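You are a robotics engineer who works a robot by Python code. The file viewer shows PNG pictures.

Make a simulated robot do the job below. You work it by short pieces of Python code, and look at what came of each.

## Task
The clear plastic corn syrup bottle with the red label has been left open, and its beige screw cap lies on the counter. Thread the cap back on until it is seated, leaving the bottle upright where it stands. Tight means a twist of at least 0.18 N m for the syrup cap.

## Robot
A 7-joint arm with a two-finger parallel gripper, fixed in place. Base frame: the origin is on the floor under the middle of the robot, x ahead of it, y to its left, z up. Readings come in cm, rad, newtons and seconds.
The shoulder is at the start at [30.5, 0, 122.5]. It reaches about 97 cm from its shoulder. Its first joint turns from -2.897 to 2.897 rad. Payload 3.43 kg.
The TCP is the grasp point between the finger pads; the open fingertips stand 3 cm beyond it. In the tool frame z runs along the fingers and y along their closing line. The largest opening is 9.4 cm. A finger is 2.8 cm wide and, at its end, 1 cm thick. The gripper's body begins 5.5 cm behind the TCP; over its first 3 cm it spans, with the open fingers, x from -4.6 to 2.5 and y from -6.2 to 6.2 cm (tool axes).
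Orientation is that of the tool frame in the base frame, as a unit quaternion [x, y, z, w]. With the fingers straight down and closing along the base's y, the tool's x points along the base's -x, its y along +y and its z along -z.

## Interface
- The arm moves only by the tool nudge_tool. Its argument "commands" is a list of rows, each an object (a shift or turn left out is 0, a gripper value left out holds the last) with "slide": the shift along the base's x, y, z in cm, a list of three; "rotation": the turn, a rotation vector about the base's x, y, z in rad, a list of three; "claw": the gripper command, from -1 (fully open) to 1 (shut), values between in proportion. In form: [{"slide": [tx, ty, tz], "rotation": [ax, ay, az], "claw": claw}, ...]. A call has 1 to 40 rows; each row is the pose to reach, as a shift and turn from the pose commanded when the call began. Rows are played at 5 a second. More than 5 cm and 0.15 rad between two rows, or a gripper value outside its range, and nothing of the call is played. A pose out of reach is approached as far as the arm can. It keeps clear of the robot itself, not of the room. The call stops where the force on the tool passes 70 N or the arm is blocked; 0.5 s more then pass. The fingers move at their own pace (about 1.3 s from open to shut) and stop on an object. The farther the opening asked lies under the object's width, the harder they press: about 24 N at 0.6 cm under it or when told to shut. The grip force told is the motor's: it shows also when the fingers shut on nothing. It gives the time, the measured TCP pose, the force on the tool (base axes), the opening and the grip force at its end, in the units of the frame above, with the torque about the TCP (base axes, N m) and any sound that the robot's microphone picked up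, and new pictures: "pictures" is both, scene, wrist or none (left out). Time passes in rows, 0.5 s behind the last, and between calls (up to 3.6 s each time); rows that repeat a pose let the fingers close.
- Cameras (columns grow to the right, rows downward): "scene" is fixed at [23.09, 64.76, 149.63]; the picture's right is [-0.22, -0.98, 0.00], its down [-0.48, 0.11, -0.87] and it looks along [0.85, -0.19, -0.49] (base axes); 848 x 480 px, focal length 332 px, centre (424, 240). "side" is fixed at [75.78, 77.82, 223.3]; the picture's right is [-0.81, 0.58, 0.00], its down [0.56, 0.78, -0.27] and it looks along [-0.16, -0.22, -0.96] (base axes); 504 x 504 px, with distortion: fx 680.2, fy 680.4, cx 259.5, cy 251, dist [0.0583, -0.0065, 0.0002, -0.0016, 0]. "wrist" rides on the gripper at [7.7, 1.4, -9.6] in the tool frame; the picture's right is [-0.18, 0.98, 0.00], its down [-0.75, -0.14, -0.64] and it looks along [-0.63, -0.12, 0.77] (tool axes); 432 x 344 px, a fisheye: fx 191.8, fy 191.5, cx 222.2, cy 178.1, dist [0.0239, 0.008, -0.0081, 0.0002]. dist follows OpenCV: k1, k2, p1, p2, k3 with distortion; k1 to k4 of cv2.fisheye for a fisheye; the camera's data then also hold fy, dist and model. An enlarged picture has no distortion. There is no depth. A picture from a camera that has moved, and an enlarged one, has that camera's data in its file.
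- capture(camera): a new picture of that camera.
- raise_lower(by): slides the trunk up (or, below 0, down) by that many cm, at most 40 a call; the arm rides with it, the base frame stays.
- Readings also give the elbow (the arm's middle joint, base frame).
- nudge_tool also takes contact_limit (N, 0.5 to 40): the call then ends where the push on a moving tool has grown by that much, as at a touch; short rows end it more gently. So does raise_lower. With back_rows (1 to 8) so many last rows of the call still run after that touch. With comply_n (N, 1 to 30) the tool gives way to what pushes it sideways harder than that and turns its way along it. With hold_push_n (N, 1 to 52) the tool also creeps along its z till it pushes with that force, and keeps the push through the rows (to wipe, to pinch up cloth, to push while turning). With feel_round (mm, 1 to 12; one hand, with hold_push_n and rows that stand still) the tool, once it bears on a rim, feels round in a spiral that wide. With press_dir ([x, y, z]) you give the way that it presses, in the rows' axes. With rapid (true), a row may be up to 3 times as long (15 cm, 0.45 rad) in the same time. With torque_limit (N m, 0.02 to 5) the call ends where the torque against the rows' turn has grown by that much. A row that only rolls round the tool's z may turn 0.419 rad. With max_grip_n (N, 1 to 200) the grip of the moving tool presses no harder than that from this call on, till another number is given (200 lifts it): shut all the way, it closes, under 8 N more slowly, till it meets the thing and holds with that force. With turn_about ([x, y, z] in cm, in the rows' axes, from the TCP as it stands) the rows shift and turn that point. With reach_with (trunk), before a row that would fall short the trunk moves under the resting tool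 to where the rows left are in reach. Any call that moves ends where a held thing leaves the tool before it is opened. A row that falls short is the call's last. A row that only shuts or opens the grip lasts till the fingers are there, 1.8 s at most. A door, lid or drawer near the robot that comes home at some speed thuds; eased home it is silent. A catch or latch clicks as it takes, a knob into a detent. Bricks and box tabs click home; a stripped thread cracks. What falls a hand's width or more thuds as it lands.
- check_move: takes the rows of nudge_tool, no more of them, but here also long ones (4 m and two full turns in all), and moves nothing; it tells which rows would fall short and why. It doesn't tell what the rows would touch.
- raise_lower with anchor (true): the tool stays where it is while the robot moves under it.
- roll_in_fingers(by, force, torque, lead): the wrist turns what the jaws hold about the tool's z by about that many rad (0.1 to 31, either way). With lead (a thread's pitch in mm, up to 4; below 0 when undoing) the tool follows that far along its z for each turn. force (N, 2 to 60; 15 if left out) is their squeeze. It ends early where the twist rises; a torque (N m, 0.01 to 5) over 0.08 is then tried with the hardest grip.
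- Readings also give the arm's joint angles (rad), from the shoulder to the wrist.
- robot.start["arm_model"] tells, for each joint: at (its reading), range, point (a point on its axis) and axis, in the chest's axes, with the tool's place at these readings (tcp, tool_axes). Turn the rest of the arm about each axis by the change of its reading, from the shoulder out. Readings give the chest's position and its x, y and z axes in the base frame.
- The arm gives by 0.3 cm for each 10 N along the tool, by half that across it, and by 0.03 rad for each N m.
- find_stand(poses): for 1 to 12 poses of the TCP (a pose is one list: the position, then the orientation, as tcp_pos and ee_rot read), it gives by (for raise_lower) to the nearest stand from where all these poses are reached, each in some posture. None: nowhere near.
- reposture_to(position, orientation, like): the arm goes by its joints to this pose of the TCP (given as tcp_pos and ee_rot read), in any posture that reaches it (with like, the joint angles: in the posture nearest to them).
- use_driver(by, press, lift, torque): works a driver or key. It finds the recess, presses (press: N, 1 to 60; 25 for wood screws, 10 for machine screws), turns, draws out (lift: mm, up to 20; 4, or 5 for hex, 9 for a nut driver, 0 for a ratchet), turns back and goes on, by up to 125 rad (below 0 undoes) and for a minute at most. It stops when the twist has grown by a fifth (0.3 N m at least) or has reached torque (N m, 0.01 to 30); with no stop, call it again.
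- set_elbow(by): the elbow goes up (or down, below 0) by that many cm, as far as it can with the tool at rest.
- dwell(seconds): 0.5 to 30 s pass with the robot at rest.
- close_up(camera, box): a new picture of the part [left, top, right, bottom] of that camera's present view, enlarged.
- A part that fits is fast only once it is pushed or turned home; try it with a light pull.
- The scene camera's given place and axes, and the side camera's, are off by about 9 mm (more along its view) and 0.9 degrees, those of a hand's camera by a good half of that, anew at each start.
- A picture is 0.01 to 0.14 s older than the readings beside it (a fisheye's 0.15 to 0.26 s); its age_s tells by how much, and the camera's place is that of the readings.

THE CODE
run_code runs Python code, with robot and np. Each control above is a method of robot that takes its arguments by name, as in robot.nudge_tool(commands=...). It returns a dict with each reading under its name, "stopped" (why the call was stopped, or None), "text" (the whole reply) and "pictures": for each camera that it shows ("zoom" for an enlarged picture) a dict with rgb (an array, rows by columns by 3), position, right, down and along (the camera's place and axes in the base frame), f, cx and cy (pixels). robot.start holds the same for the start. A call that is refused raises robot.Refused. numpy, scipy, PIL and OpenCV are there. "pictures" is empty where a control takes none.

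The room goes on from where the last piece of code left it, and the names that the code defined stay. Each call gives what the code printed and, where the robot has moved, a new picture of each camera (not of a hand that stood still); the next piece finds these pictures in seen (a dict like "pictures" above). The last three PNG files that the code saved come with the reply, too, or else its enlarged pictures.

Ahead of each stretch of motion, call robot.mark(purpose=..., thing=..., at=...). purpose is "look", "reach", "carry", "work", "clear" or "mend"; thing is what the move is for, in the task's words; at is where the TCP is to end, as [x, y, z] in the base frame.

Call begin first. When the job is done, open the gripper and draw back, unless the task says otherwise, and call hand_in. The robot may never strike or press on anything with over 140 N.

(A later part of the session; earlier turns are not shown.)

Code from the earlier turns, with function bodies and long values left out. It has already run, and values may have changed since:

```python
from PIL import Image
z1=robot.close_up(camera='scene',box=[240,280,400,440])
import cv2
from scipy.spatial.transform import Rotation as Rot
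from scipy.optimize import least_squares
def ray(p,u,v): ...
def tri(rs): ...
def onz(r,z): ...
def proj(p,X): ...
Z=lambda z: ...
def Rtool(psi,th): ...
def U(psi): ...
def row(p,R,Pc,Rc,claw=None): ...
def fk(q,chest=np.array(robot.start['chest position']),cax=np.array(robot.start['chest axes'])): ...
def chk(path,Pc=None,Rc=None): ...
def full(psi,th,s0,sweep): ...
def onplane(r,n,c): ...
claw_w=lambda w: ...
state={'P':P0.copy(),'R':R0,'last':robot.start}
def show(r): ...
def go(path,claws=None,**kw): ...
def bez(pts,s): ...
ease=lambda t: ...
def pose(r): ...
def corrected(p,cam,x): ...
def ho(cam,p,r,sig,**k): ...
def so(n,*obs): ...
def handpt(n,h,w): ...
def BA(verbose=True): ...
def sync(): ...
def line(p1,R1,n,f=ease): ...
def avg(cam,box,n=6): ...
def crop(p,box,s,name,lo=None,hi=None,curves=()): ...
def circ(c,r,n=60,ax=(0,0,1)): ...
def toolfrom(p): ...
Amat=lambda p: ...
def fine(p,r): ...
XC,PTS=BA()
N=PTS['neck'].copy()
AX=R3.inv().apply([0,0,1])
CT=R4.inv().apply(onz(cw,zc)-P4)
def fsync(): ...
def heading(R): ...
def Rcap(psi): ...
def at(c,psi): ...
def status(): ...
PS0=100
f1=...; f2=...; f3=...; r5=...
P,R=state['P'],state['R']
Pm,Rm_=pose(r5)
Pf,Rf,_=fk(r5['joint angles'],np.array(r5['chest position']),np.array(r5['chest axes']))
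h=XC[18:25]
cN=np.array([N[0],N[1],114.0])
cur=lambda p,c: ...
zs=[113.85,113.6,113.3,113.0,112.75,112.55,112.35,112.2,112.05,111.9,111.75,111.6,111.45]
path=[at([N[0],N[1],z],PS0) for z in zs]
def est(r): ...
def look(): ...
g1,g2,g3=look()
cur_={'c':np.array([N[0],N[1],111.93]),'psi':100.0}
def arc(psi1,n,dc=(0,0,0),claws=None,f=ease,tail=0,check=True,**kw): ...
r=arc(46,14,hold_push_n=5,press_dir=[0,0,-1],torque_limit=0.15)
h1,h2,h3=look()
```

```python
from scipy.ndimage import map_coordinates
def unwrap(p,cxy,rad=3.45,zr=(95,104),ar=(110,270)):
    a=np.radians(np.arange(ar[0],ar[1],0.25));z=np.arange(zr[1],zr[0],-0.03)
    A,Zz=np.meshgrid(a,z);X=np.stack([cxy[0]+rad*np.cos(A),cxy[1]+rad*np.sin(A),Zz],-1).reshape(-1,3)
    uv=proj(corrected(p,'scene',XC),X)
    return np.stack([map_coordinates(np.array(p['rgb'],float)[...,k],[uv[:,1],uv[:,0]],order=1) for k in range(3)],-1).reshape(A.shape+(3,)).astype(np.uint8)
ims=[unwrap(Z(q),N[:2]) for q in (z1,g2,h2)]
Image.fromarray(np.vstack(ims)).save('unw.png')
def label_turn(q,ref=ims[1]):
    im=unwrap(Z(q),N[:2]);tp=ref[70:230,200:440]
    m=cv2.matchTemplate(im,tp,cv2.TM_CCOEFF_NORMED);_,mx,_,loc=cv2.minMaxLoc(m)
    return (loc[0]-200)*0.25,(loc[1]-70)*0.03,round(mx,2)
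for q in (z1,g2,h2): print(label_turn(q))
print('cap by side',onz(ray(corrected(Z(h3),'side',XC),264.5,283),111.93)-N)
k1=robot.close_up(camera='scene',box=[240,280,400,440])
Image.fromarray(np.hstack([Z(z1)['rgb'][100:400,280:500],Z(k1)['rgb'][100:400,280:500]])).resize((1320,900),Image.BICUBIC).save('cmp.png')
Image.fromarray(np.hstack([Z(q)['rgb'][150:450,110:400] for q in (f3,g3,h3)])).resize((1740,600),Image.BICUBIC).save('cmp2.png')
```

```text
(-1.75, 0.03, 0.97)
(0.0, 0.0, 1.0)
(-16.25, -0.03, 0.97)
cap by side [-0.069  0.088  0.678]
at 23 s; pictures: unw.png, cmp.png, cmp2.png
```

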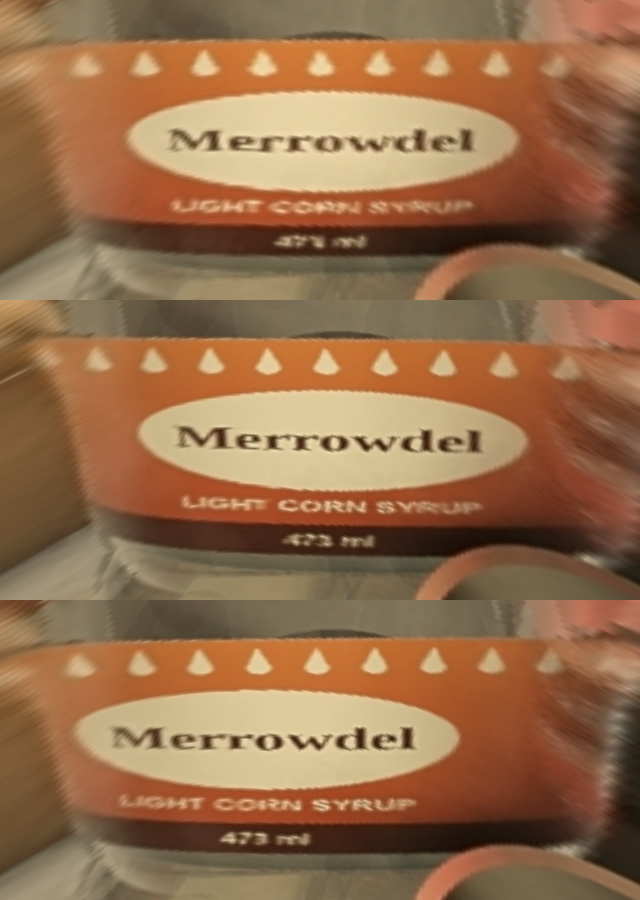

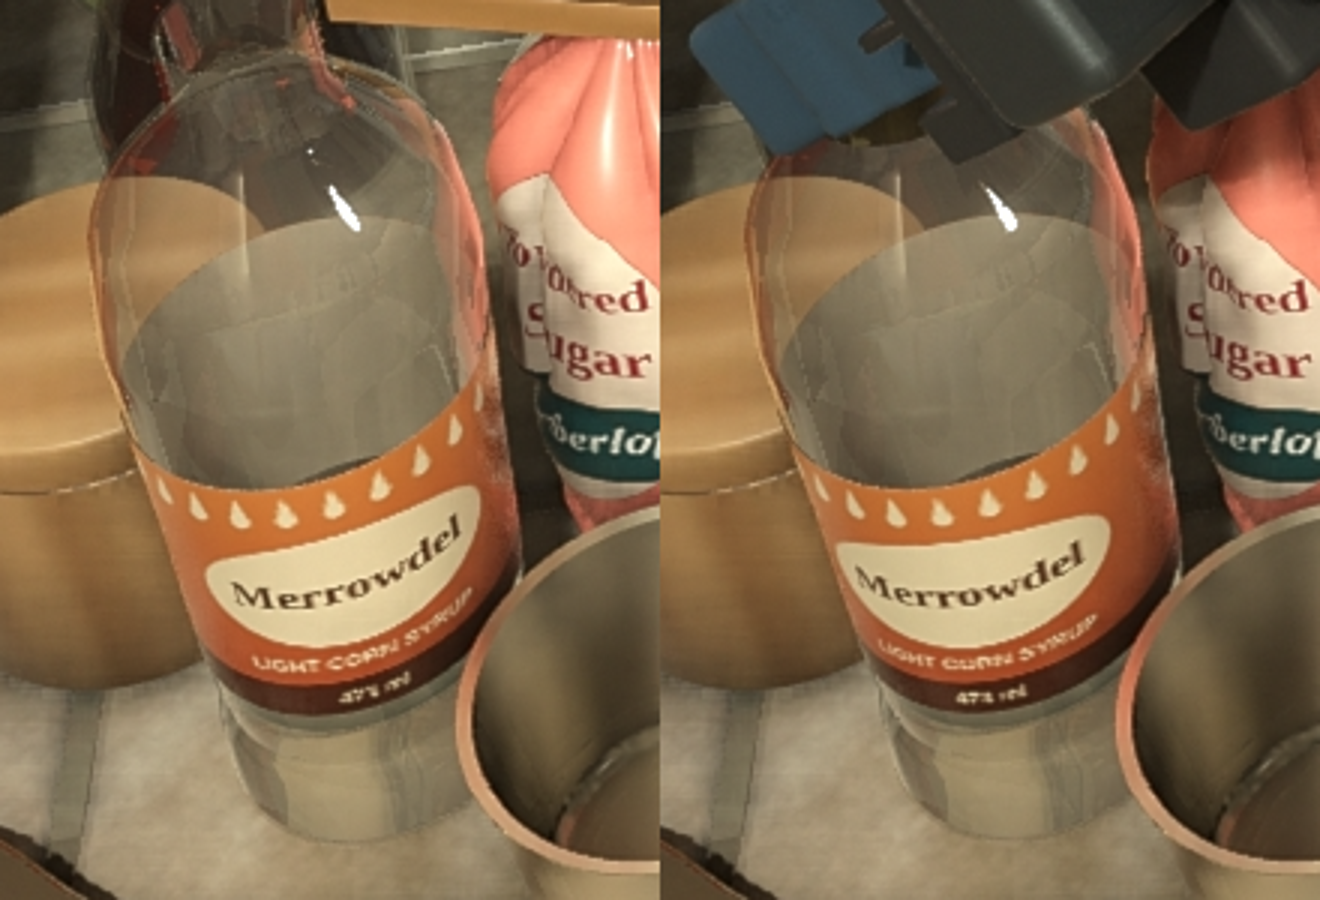

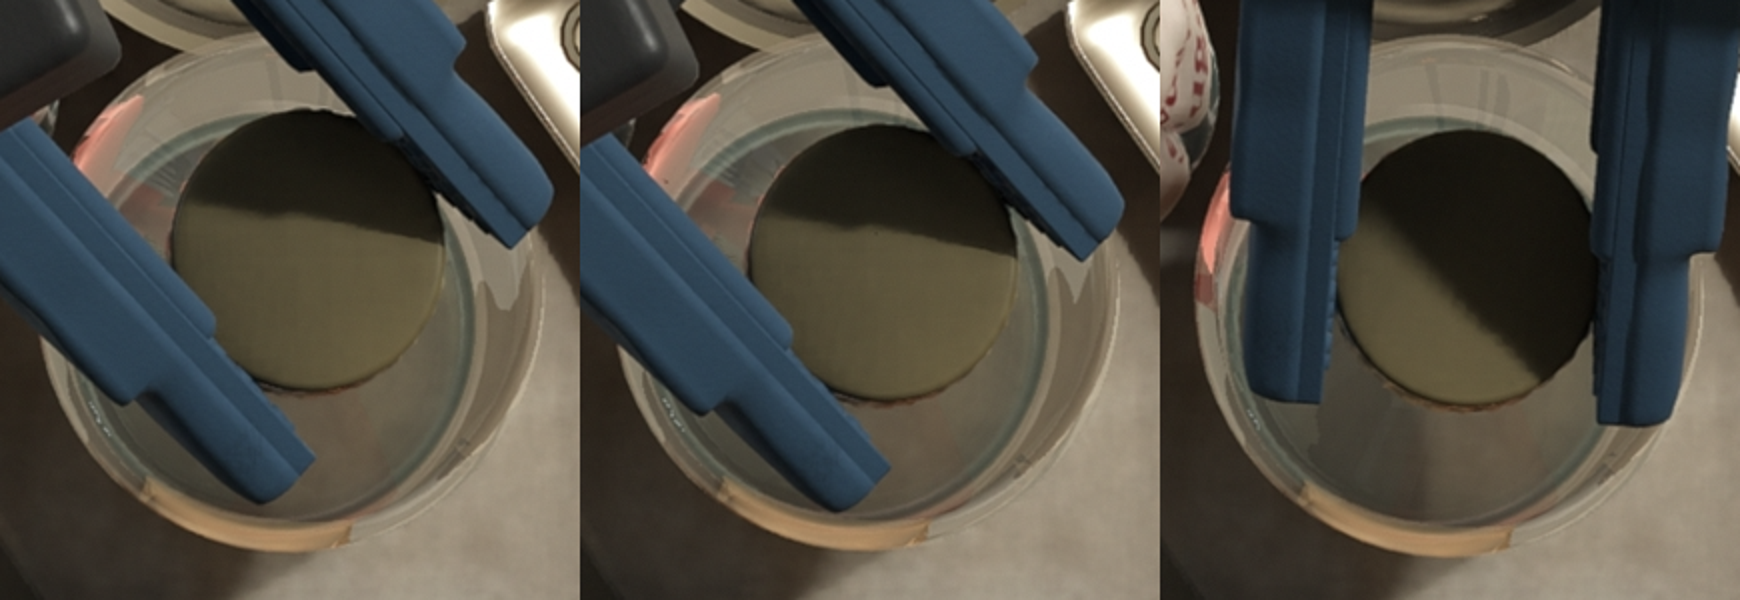

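```python
cur_={'c':np.array([N[0]-0.05,N[1]+0.05,111.93]),'psi':50.1}
def back(psi1=100,dc=(0,0,0),n=10):
    c0,p0=cur_['c'],cur_['psi'];dc=np.array(dc,float)
    state['P'],state['R']=at(c0,p0)
    path=[at(c0,p0)]+[at(c0+dc*ease(t),p0+(psi1-p0)*ease(t)) for t in np.linspace(0,1,n+1)[1:]]
    t=chk(path,state['P'],state['R'])
    if not t.startswith('every'): raise RuntimeError(t)
    robot.mark(purpose='work',thing='beige screw cap',at=[float(v) for v in path[-1][0]])
    r=go(path,claws=[claw_w(4.5)]*len(path))
    if r['stopped'] is None: cur_['c']=c0+dc;cur_['psi']=psi1
    return r
r=back(100,dc=(0.05,0,0));show(r);r8=r;est(r)
i1,i2,i3=look();print(label_turn(i2))
```

```text
clock: 26.4
tcp_pos: [70.09, 73.83, 113.12]
ee_rot: [0.58, 0.696, 0.271, -0.324]
force: [0.7, -0.1, 0.6]
torque: [0.01, -0.03, 0.0]
width: 4.48
gripper_force: 0.1
joint angles: [-0.557, 1.466, -1.189, 0.892, -1.569, 0.981, -0.429]
elbow: [62.75, 24.33, 119.7]
joints allow a turn about the tool's z of: [3.316, -2.443]
trunk travel left (down, up): [-34.0, 15.0]
chest position: [30.71, 0.07, 122.46]
chest axes: [[1.0, -0.0001, -0.0016], [0.0001, 1.0, -0.0012], [0.0016, 0.0012, 1.0]]
stops so far: 1
cap top est [ 69.883  74.987 111.901] [ 69.894  74.998 111.897] [ 69.699  74.887 111.933] mean [ 69.825  74.957 111.91 ] psi 100.3 100.3 axis [ 0.002 -0.002  1.   ]
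(-15.75, -0.06, 0.98)
at 26 s; pictures: scene, wrist, side, 190_zoom.png, 191_zoom.png, 192_zoom.png
```

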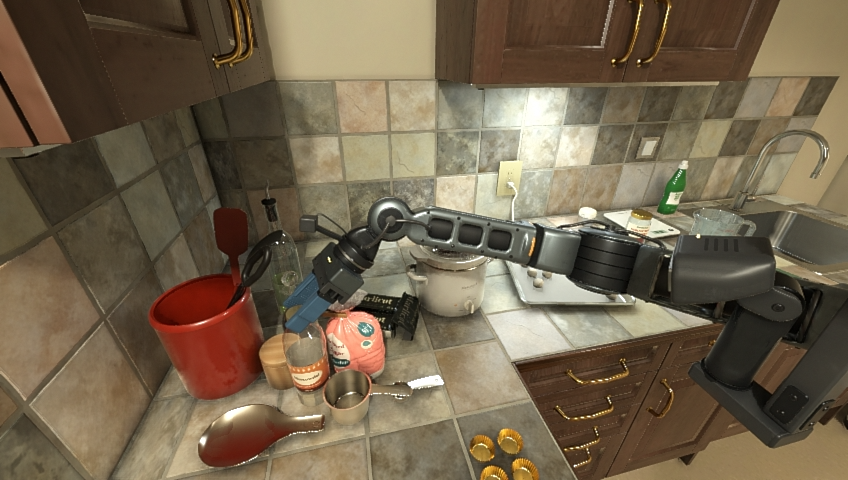

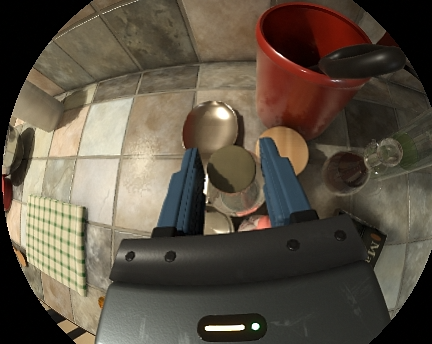

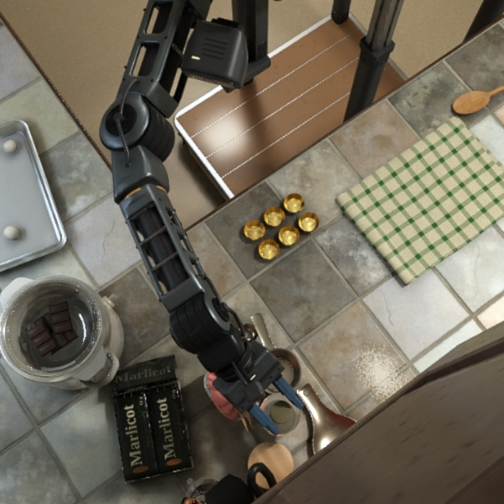

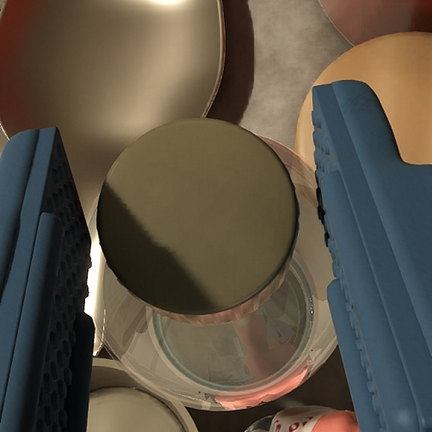

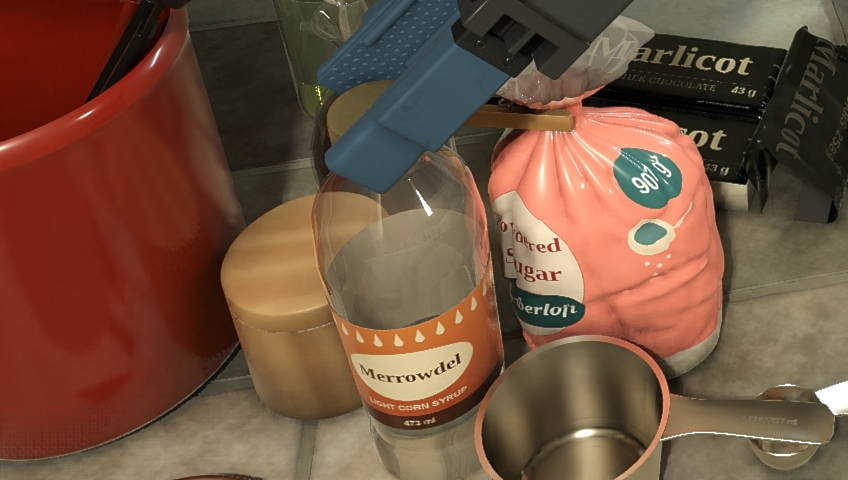

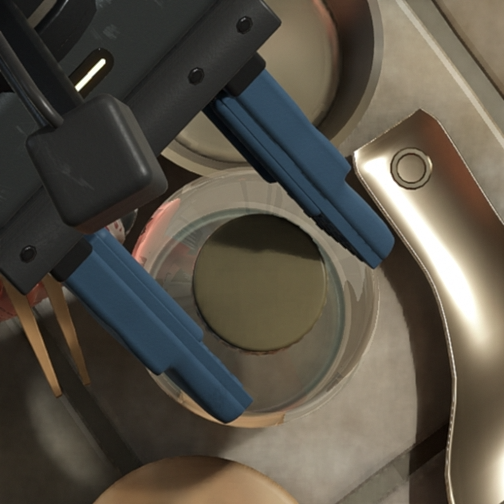

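```python
def grip_press(F,nstill=3):
    state['P'],state['R']=at(cur_['c'],cur_['psi'])
    path=[(state['P'],state['R'])]*(1+nstill)
    robot.mark(purpose='work',thing='beige screw cap',at=[float(v) for v in path[-1][0]])
    return go(path,claws=[1]*len(path),hold_push_n=F,press_dir=[0,0,-1])
r=grip_press(14);show(r);r9=r;est(r)
j1,j2,j3=look();print(label_turn(j2))
def shift(a,b,box,m=14):
    A=cv2.cvtColor(Z(a)['rgb'],cv2.COLOR_RGB2GRAY).astype(np.float32);B=cv2.cvtColor(Z(b)['rgb'],cv2.COLOR_RGB2GRAY).astype(np.float32)
    l,t,rr,bb=box;tp=A[t:bb,l:rr];l0,t0=max(0,l-m),max(0,t-m)
    M=cv2.matchTemplate(B[t0:bb+m,l0:rr+m],tp,cv2.TM_CCOEFF_NORMED);_,mx,_,(x,y)=cv2.minMaxLoc(M)
    sub=lambda a,b,c:0.5*(a-c)/(a-2*b+c)
    dx=x+(sub(*M[y,x-1:x+2]) if 0<x<M.shape[1]-1 else 0)-(l-l0);dy=y+(sub(*M[y-1:y+2,x]) if 0<y<M.shape[0]-1 else 0)-(t-t0)
    p=corrected(Z(a),'side',XC);u,v=(l+rr)/2,(t+bb)/2
    return (onz(ray(p,u+dx,v+dy),112)-onz(ray(p,u,v),112))[:2],round(mx,2)
RAIL=(175,5,270,90);BOT=(150,385,330,435)
print('hand',shift(i3,j3,RAIL),'bottle',shift(i3,j3,(280,330,390,430)),'hand vs set-on',shift(g3,j3,RAIL),shift(g3,j3,(190,200,390,410)))
```

```text
clock: 28.1
tcp_pos: [70.06, 73.68, 113.17]
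ee_rot: [0.58, 0.695, 0.272, -0.326]
force: [1.0, -0.5, 15.2]
mean force: [0.53, 0.25, 14.67]
torque: [-0.04, 0.11, 0.0]
width: 3.48
gripper_force: 24.3
joint angles: [-0.555, 1.464, -1.187, 0.892, -1.566, 0.977, -0.431]
elbow: [62.65, 24.42, 119.64]
joints allow a turn about the tool's z of: [3.316, -2.443]
trunk travel left (down, up): [-34.0, 15.0]
chest position: [30.57, 0.12, 122.31]
chest axes: [[1.0, 0.0, -0.0013], [0.0, 1.0, -0.0007], [0.0013, 0.0007, 1.0]]
stops so far: 1
cap top est [ 69.851  74.843 111.956] [ 69.967  74.732 111.893] [ 69.666  74.929 111.851] mean [ 69.828  74.835 111.9  ] psi 100.3 100.6 axis [ 0.006 -0.006  1.   ]
(-15.5, -0.06, 0.98)
hand (array([ 0.466, -0.001]), 0.8) bottle (array([-0.   , -0.014]), 1.0) hand vs set-on (array([ 0.093, -0.085]), 0.99) (array([0.034, 0.014]), 0.97)
at 28 s; pictures: scene, wrist, side, 196_zoom.png, 197_zoom.png, 198_zoom.png
```

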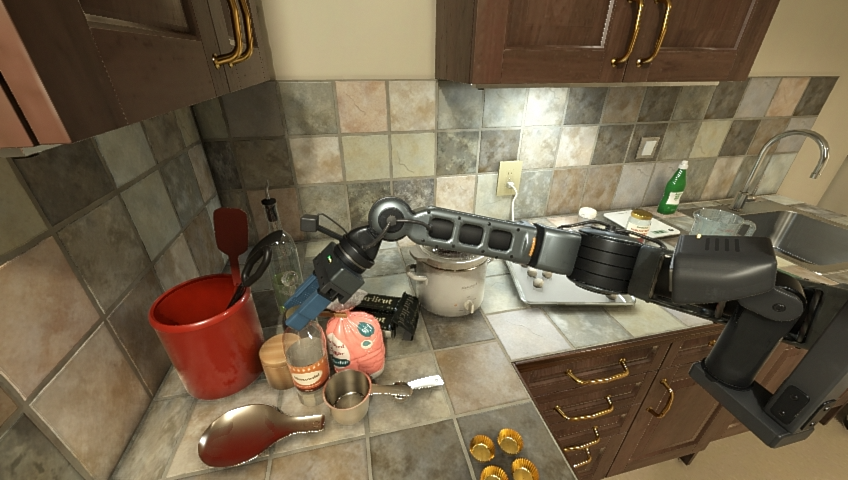

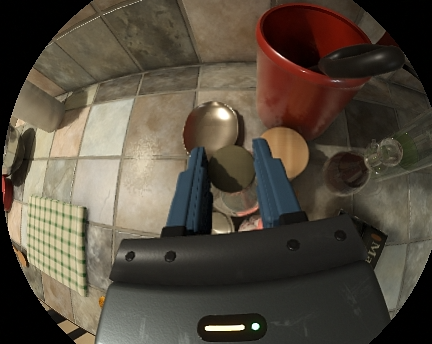

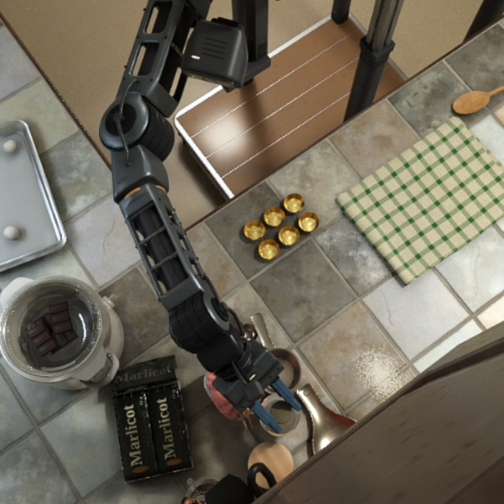

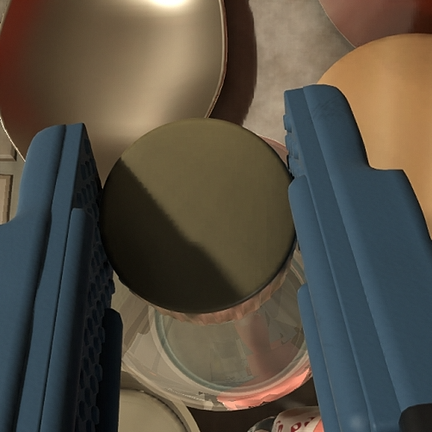

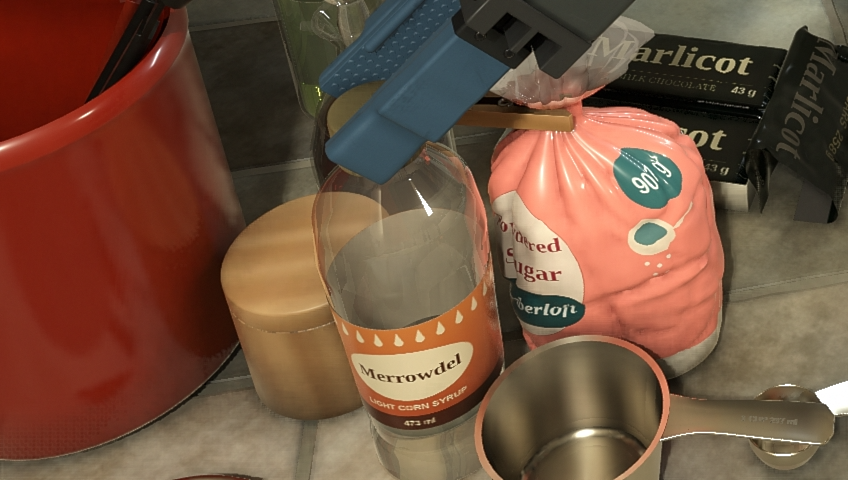

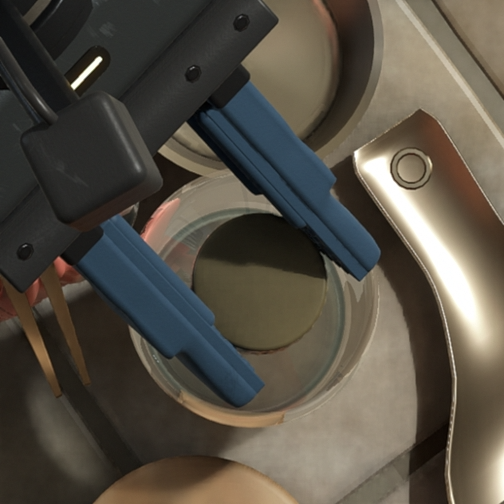

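```python
def turn(psi1=54,F=14,tl=0.2,n=12,tail=0,dc=(0,0,0)):
    robot.mark(purpose='work',thing='beige screw cap',at=[float(v) for v in at(cur_['c'],psi1)[0]])
    return arc(psi1,n,dc=dc,tail=tail,hold_push_n=F,press_dir=[0,0,-1],torque_limit=tl)
r=turn();show(r);r10=r;est(r)
l1,l2,l3=look();print(label_turn(l2))
```

```text
clock: 30.9
tcp_pos: [69.14, 73.9, 113.08]
ee_rot: [0.805, 0.413, 0.379, -0.195]
force: [0.8, 0.7, 14.5]
torque: [0.09, -0.03, 0.02]
width: 3.48
gripper_force: 24.0
joint angles: [-0.579, 1.555, -1.436, 1.169, -2.311, 1.089, 0.929]
elbow: [62.05, 25.34, 122.37]
joints allow a turn about the tool's z of: [1.745, -0.524]
trunk travel left (down, up): [-34.0, 15.0]
chest position: [30.56, 0.12, 122.32]
chest axes: [[1.0, 0.0, -0.0012], [0.0, 1.0, -0.0007], [0.0012, 0.0007, 1.0]]
stops so far: 1
cap top est [ 69.832  74.862 111.87 ] [ 69.765  74.879 111.901] [ 69.743  74.891 111.893] mean [ 69.78   74.877 111.888] psi 54.4 54.5 axis [-0.001 -0.011  1.   ]
(-15.75, -0.06, 0.98)
at 31 s; pictures: scene, wrist, side, 203_zoom.png, 204_zoom.png, 205_zoom.png
```

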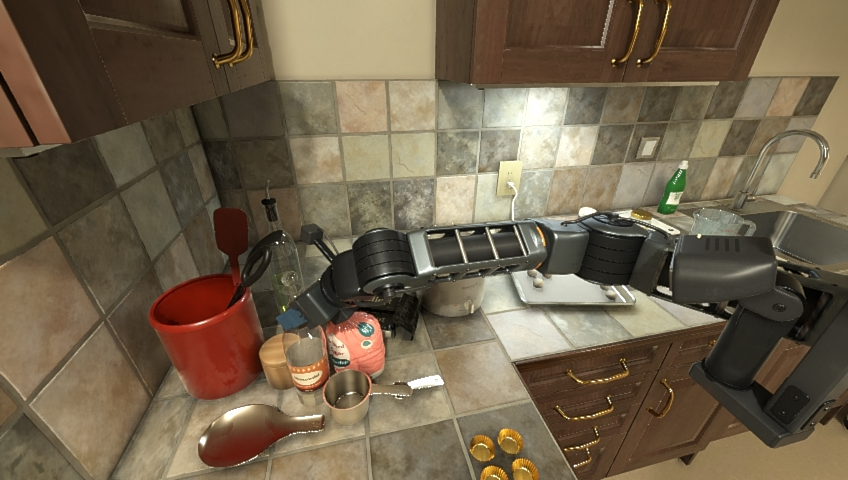

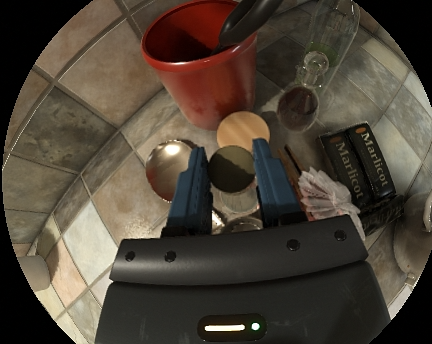

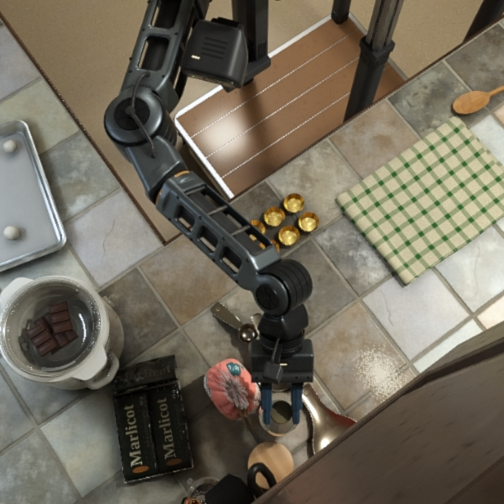

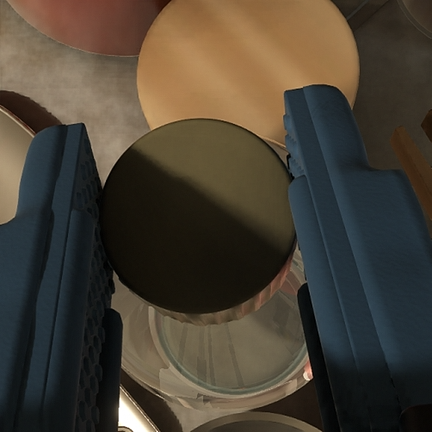

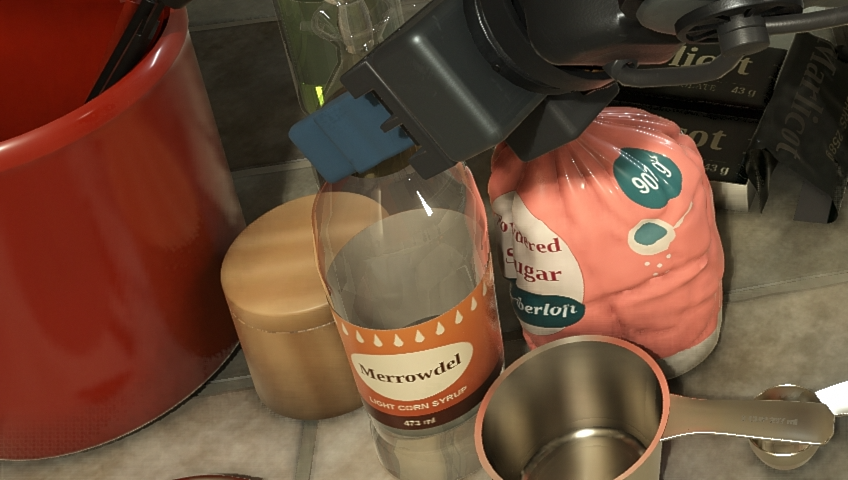

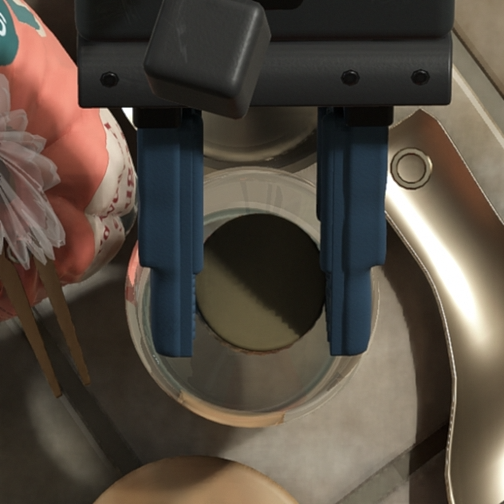

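```python
def back(psi1=100,dc=(0,0,0),n=10,unload=0.33):
    c0,p0=cur_['c'],cur_['psi'];dc=np.array(dc,float)
    state['P'],state['R']=at(c0-[0,0,unload],p0)
    path=[at(c0,p0)]*2+[at(c0+dc*ease(t),p0+(psi1-p0)*ease(t)) for t in np.linspace(0,1,n+1)[1:]]
    t=chk(path,state['P'],state['R'])
    if not t.startswith('every'): raise RuntimeError(t)
    robot.mark(purpose='work',thing='beige screw cap',at=[float(v) for v in path[-1][0]])
    r=go(path,claws=[1]+[claw_w(4.5)]*(len(path)-1))
    if r['stopped'] is None: cur_['c']=c0+dc;cur_['psi']=psi1
    return r
cur_['c'][2]=111.88
r=back(102);show(r);r11=r;est(r)
m1,m2,m3=look();print(label_turn(m2))
def pxshift(a,b,box,m=14):
    A=cv2.cvtColor(Z(a)['rgb'],cv2.COLOR_RGB2GRAY).astype(np.float32);B=cv2.cvtColor(Z(b)['rgb'],cv2.COLOR_RGB2GRAY).astype(np.float32)
    l,t,rr,bb=box;tp=A[t:bb,l:rr];l0,t0=max(0,l-m),max(0,t-m)
    M=cv2.matchTemplate(B[t0:bb+m,l0:rr+m],tp,cv2.TM_CCOEFF_NORMED);_,mx,_,(x,y)=cv2.minMaxLoc(M)
    sub=lambda a,b,c:0.5*(a-c)/(a-2*b+c)
    return np.array([x+(sub(*M[y,x-1:x+2]) if 0<x<M.shape[1]-1 else 0)-(l-l0),y+(sub(*M[y-1:y+2,x]) if 0<y<M.shape[0]-1 else 0)-(t-t0),mx])
def capfit(q,c=(198,214),r0=97):
    im=np.log(np.array(Z(q)['rgb'],float).sum(-1)+20);im=cv2.GaussianBlur(im,(0,0),0.8)
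    x=np.array([c[0],c[1],r0],float)
    for w in (14,6,3):
        pts=[]
        for a in np.radians(np.arange(0,360,3)):
            rr=np.arange(x[2]-w,x[2]+w,0.25);v=map_coordinates(im,[x[1]+rr*np.sin(a),x[0]+rr*np.cos(a)],order=1)
            g=np.gradient(v);k=np.argmax(g);pts.append((x[0]+rr[k]*np.cos(a),x[1]+rr[k]*np.sin(a)))
        pts=np.array(pts)
        x=least_squares(lambda x:np.hypot(*(pts-x[:2]).T)-x[2],x,loss='cauchy',f_scale=0.7).x
    return x
ref=capfit(g1)
def capoff(q):
    x=capfit(q);p=corrected(Z(q),'wrist',XC);P,R=toolfrom(Z(q))
    o,d0=ray(p,*ref[:2]);D0=np.linalg.norm(P+R.apply(CT)-o);_,d=ray(p,*x[:2])
    return d*D0*ref[2]/x[2]-d0*D0
for q in (f1,g1,h1,i1,j1,l1,m1): print(capfit(q),capoff(q))
```

```text
clock: 33.9
tcp_pos: [70.08, 73.83, 112.83]
ee_rot: [0.57, 0.704, 0.266, -0.33]
force: [-0.6, 0.2, -0.2]
torque: [0.03, -0.02, -0.02]
width: 4.49
gripper_force: 0.1
joint angles: [-0.557, 1.47, -1.204, 0.873, -1.52, 0.979, -0.48]
elbow: [62.54, 24.63, 119.76]
joints allow a turn about the tool's z of: [3.491, -2.443]
trunk travel left (down, up): [-34.0, 15.0]
chest position: [30.71, 0.22, 122.35]
chest axes: [[1.0, -0.0001, -0.0016], [0.0001, 1.0, -0.0012], [0.0016, 0.0012, 1.0]]
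stops so far: 1
cap top est [ 69.834  74.983 111.614] [ 69.714  74.809 111.504] [ 69.724  74.946 111.509] mean [ 69.757  74.913 111.543] psi 102.1 102.1 axis [ 0.007 -0.003  1.   ]
(-15.75, -0.06, 0.98)
[197.124 212.515  99.706] [-0.    -0.002  0.012]
[197.219 212.551  99.618] [0. 0. 0.]
[197.771 214.088  98.791] [-0.001 -0.    -0.121]
[196.576 214.777 100.274] [-0.001 -0.06   0.082]
[197.392 214.235  99.599] [ 0.004 -0.029 -0.01 ]
[197.129 216.059  98.151] [-0.025  0.004 -0.218]
[196.342 207.055 102.934] [ 0.027 -0.007  0.463]
at 34 s; pictures: scene, wrist, side, 210_zoom.png, 211_zoom.png, 212_zoom.png
```

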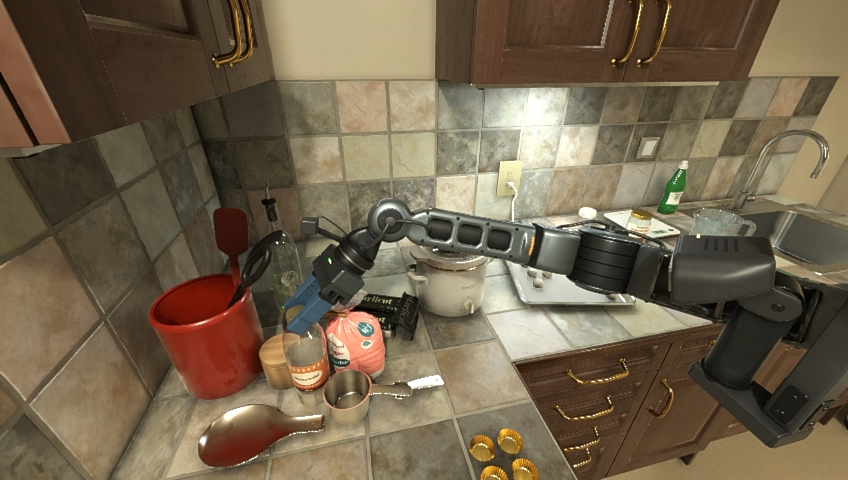

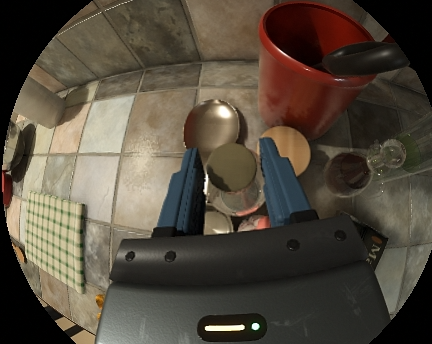

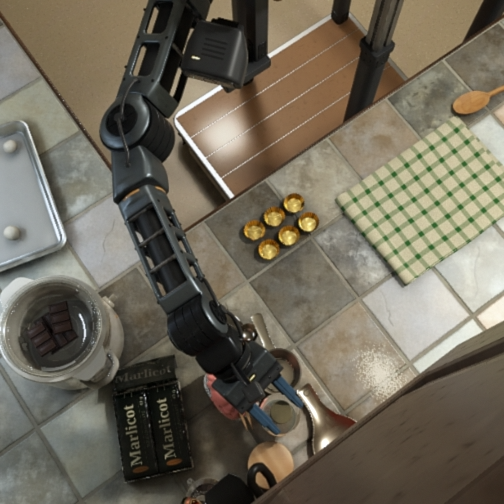

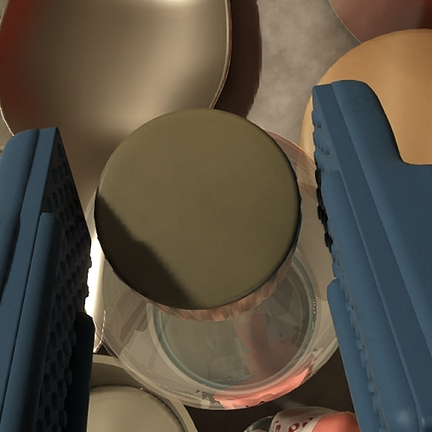

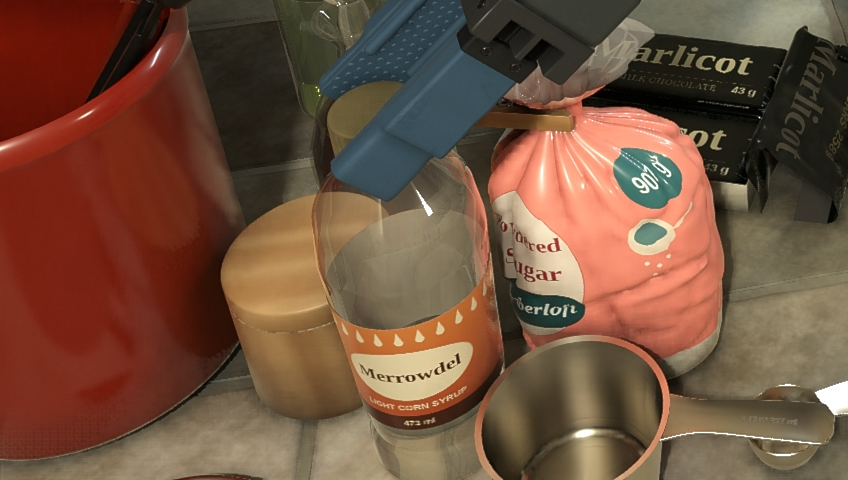

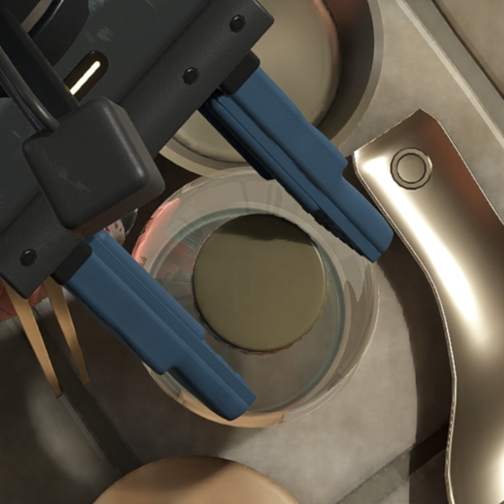

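```python
cur_['c'][2]=111.55
def stroke(psi1=53,F=14,tl=0.2,n=11,nstill=3,tail=0):
    c0,p0=cur_['c'],cur_['psi']
    state['P'],state['R']=at(c0,p0)
    path=[at(c0,p0)]*(1+nstill)+[at(c0,p0+(psi1-p0)*ease(t)) for t in np.linspace(0,1,n+1)[1:]]
    path+=[path[-1]]*tail
    t=chk(path,state['P'],state['R'])
    if not t.startswith('every'): raise RuntimeError(t)
    robot.mark(purpose='work',thing='beige screw cap',at=[float(v) for v in path[-1][0]])
    r=go(path,claws=[1]*len(path),hold_push_n=F,press_dir=[0,0,-1],torque_limit=tl)
    cur_['psi']=psi1 if r['stopped'] is None else heading(pose(r)[1])
    return r
def brief(r): print({k:r[k] for k in ('clock','force','torque','width','stopped')},[l for l in r['text'].split('\n') if 'sound' in l or 'heard' in l or 'mean' in l])
lab=lambda:label_turn(robot.close_up(camera='scene',box=[250,285,370,405]))[0]
total=82;lab0=-15.75
def cycles(k):
    global total,lab0
    for i in range(k):
        p0=cur_['psi'];r=stroke();brief(r);c=est(r);L=lab()
        total+=p0-cur_['psi']+(L-lab0);print('label',L,'total',total);moved=abs(L-lab0);lab0=L
        if r['stopped'] or moved>3 or r['torque'][2]>0.09 or np.hypot(*r['force'][:2])>3.5: return r
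        r=back(102,unload=0.68);brief(r);c=est(r);o=capoff(robot.close_up(camera='wrist',box=[185,120,285,220]));print('cap off',o)
        if r['stopped'] or np.hypot(*o[:2])>0.12 or abs(c[2]-111.55)>0.25: return r
    return r
r=cycles(2)
_=look()
```

```text
{'clock': 38.2, 'force': [-0.9, -1.6, 12.8], 'torque': [0.1, 0.02, 0.02], 'width': 3.46, 'stopped': None} []
cap top est [ 69.783  75.005 111.401] [ 69.815  74.813 111.35 ] [ 69.686  74.963 111.436] mean [ 69.761  74.927 111.395] psi 53.7 53.7 axis [-0.002 -0.011  1.   ]
label -15.25 total 131.5
{'clock': 41.3, 'force': [0.2, 0.3, 0.3], 'torque': [-0.03, 0.01, -0.01], 'width': 4.47, 'stopped': None} []
cap top est [ 69.77   74.92  111.251] [ 69.694  74.837 111.318] [ 69.663  74.935 111.47 ] mean [ 69.709  74.897 111.346] psi 102.3 102.5 axis [ 0.007 -0.009  1.   ]
cap off [ 0.049 -0.112  0.463]
at 41 s; pictures: scene, wrist, side, 222_zoom.png, 223_zoom.png, 224_zoom.png
```

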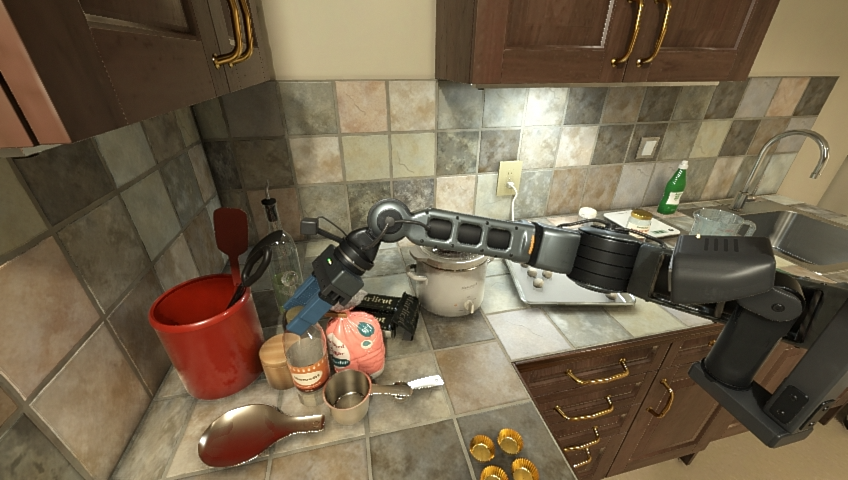

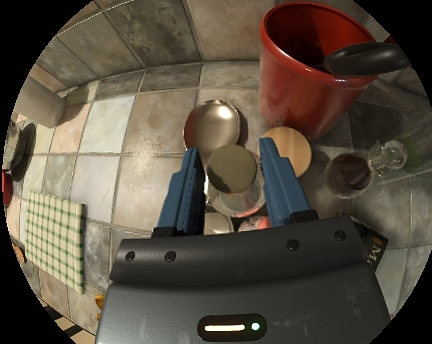

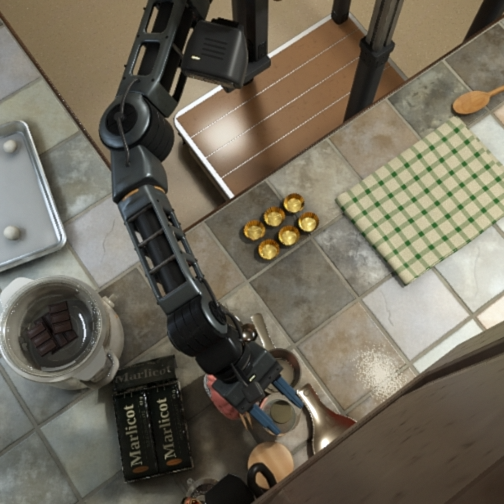

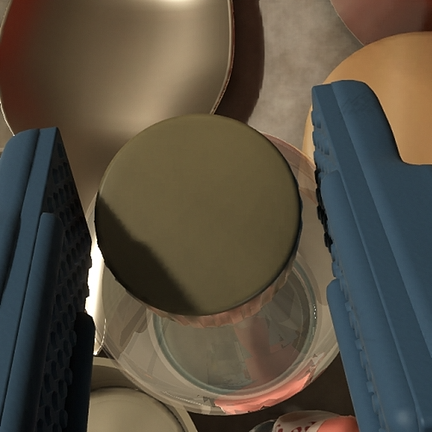

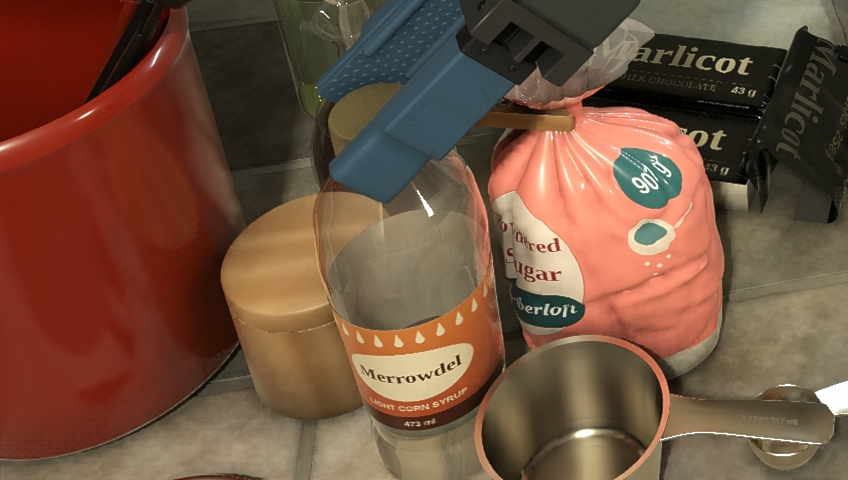

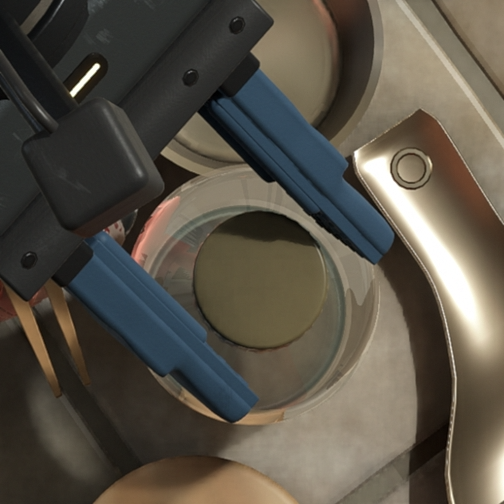

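```python
def measure_open(r):
    q=robot.close_up(camera='wrist',box=[185,120,285,220]);o=capoff(q)
    R=Rot.concatenate([toolfrom(Z(q))[1],pose(r)[1]]).mean()
    return o,R
def stroke(psi1=53,F=14,tl=0.2,n=11,nstill=3,tail=0,depth=0.3):
    c0,p0=cur_['c'],cur_['psi']
    o,R=measure_open(state['last']);print('trim',o,R.apply(AX))
    o=o-[0,0,depth];assert np.linalg.norm(o)<0.6
    state['R']=R;state['P']=c0-o-R.apply(CT)
    path=[at(c0,p0)]*(2+nstill)+[at(c0,p0+(psi1-p0)*ease(t)) for t in np.linspace(0,1,n+1)[1:]]
    path+=[path[-1]]*tail
    t=chk(path,state['P'],state['R'])
    if not t.startswith('every'): raise RuntimeError(t)
    robot.mark(purpose='work',thing='beige screw cap',at=[float(v) for v in path[-1][0]])
    r=go(path[:2],claws=[claw_w(4.5),1])      # plain rows: no creeping while the fingers are open
    assert r['stopped'] is None and 3.3<r['width']<3.7,r['text']
    r=go(path[2:],claws=[1]*len(path[2:]),hold_push_n=F,press_dir=[0,0,-1],torque_limit=tl)
    cur_['psi']=psi1 if r['stopped'] is None else heading(pose(r)[1])
    return r
def cycles(k):
    global total,lab0
    for i in range(k):
        p0=cur_['psi'];r=stroke();brief(r);c=est(r);L=lab()
        total+=p0-cur_['psi']+(L-lab0);print('label',L,'total',total);moved=abs(L-lab0);lab0=L
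        if r['stopped'] or moved>3 or r['torque'][2]>0.09 or np.hypot(*r['force'][:2])>3.5: return r
        r=back(102,unload=0.78);brief(r);c=est(r);o,_=measure_open(r);print('cap off',o,'cap z',c[2]+o[2])
        if r['stopped'] or np.hypot(*o[:2])>0.25: return r
    return r
r=cycles(2)
_=look()
```

```text
trim [ 0.048 -0.113  0.468] [ 0.007 -0.009  1.   ]
{'clock': 45.8, 'force': [-1.3, -1.0, 14.9], 'torque': [0.0, -0.2, 0.04], 'width': 3.47, 'stopped': None} []
cap top est [ 69.797  74.807 111.328] [ 69.712  74.746 111.428] [ 69.671  74.818 111.631] mean [ 69.727  74.791 111.462] psi 52.5 52.8 axis [-0.002  0.003  1.   ]
label -15.5 total 180.25
{'clock': 48.8, 'force': [-0.3, -0.5, -1.2], 'torque': [0.02, -0.01, 0.01], 'width': 4.47, 'stopped': None} []
cap top est [ 69.772  74.851 111.58 ] [ 69.775  74.668 111.41 ] [ 69.67   74.788 111.386] mean [ 69.739  74.769 111.459] psi 101.5 101.6 axis [-0.003  0.007  1.   ]
cap off [-0.017  0.05   0.329] cap z 111.78729674920535
trim [-0.017  0.05   0.329] [-0.003  0.007  1.   ]
{'clock': 53.1, 'force': [-0.3, -2.0, 12.3], 'torque': [0.03, 0.04, 0.03], 'width': 3.5, 'stopped': None} []
cap top est [ 69.887  74.797 111.455] [ 69.873  74.908 111.484] [ 69.666  74.872 111.384] mean [ 69.809  74.859 111.441] psi 52.8 52.9 axis [-0.008 -0.002  1.   ]
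label -15.0 total 229.75
{'clock': 56.1, 'force': [-0.4, -0.5, 0.2], 'torque': [-0.01, -0.03, 0.01], 'width': 4.52, 'stopped': None} []
cap top est [ 69.748  74.869 111.558] [ 69.774  74.891 111.479] [ 69.618  74.974 111.531] mean [ 69.713  74.911 111.523] psi 101.6 101.7 axis [-0.004  0.     1.   ]
cap off [ 0.016 -0.027  0.27 ] cap z 111.79221181953045
at 56 s; pictures: scene, wrist, side, 246_zoom.png, 247_zoom.png, 248_zoom.png
```

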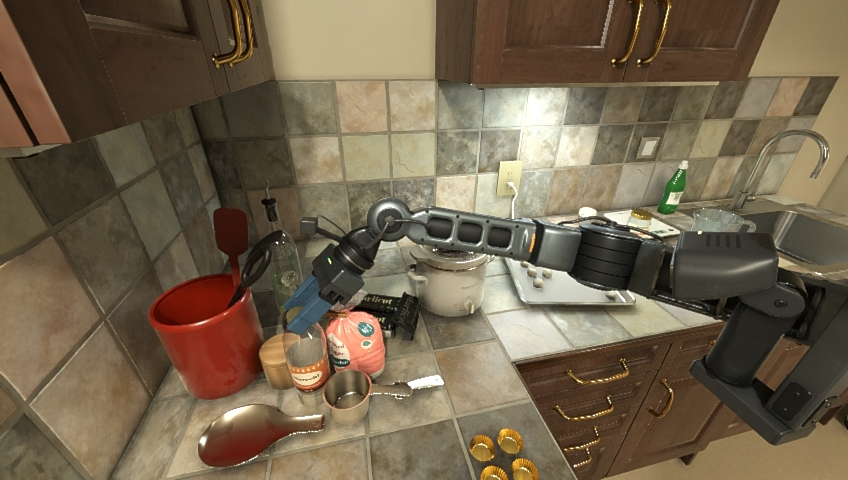

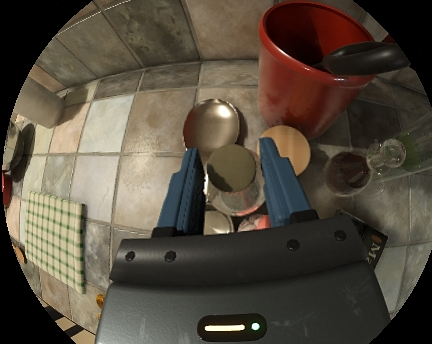

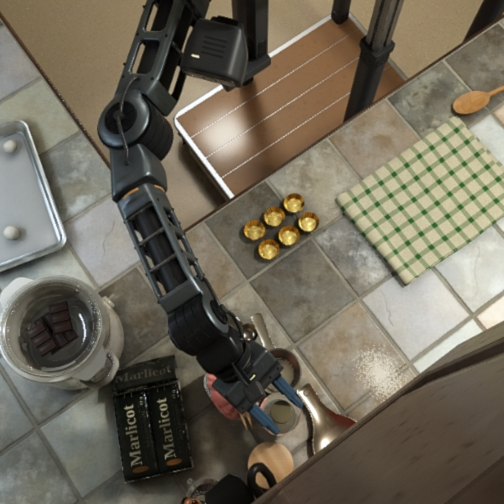

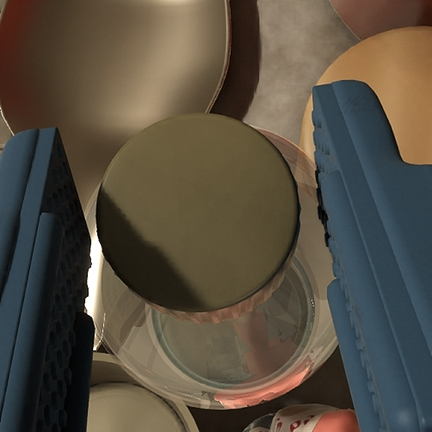

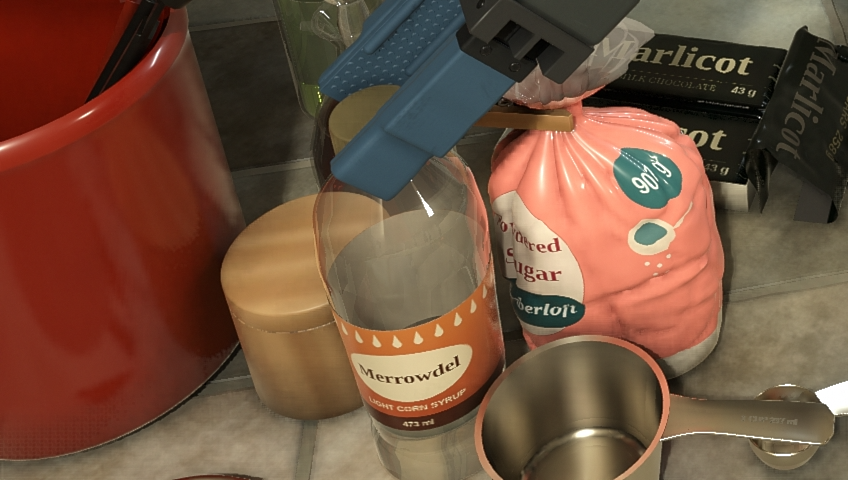

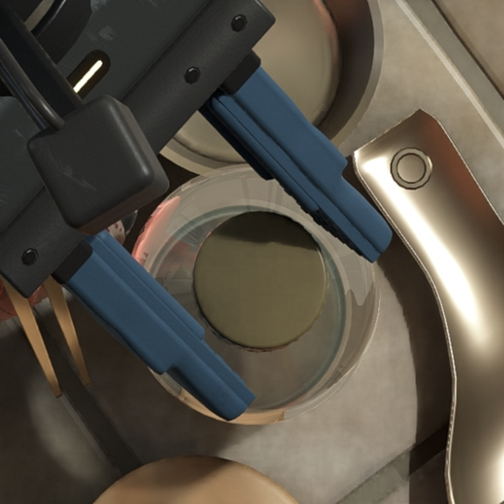

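```python
def cycles(k,F=17,tl=0.22):
    global total,lab0
    for i in range(k):
        p0=cur_['psi'];r=stroke(F=F,tl=tl,n=12,depth=0.25);brief(r);c=est(r);L=lab()
        total+=p0-cur_['psi']+(L-lab0);print('label',L,'total',total);moved=abs(L-lab0);lab0=L
        if r['stopped'] or moved>3 or r['torque'][2]>0.1 or np.hypot(*r['force'][:2])>4: show(r);return r
        r=back(102,unload=0.055*F);brief(r);c=est(r);o,_=measure_open(r);print('cap off',o,'cap z',c[2]+o[2])
        if r['stopped'] or np.hypot(*o[:2])>0.25: return r
    return r
r=cycles(2)
_=look()
```

```text
trim [ 0.015 -0.027  0.268] [-0.004  0.     1.   ]
{'clock': 61.8, 'force': [-0.9, -1.3, 16.3], 'torque': [0.08, 0.04, 0.22], 'width': 3.49, 'stopped': None} []
cap top est [ 69.75   74.777 111.489] [ 69.729  74.819 111.526] [ 69.669  74.759 111.486] mean [ 69.716  74.785 111.5  ] psi 53.3 53.3 axis [-0.005 -0.008  1.   ]
label -33.5 total 260.25
clock: 61.8
tcp_pos: [69.04, 73.83, 112.7]
ee_rot: [0.808, 0.408, 0.381, -0.19]
force: [-0.9, -1.3, 16.3]
torque: [0.08, 0.04, 0.22]
width: 3.49
gripper_force: 23.7
joint angles: [-0.579, 1.588, -1.517, 1.173, -2.281, 1.063, 0.99]
elbow: [61.83, 25.68, 123.83]
joints allow a turn about the tool's z of: [1.92, -0.175]
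trunk travel left (down, up): [-34.5, 14.5]
chest position: [30.61, 0.09, 122.9]
chest axes: [[1.0, 0.0, -0.0011], [0.0, 1.0, -0.0006], [0.0011, 0.0006, 1.0]]
stops so far: 1
at 62 s; pictures: scene, wrist, side, 256_zoom.png, 257_zoom.png, 258_zoom.png
```

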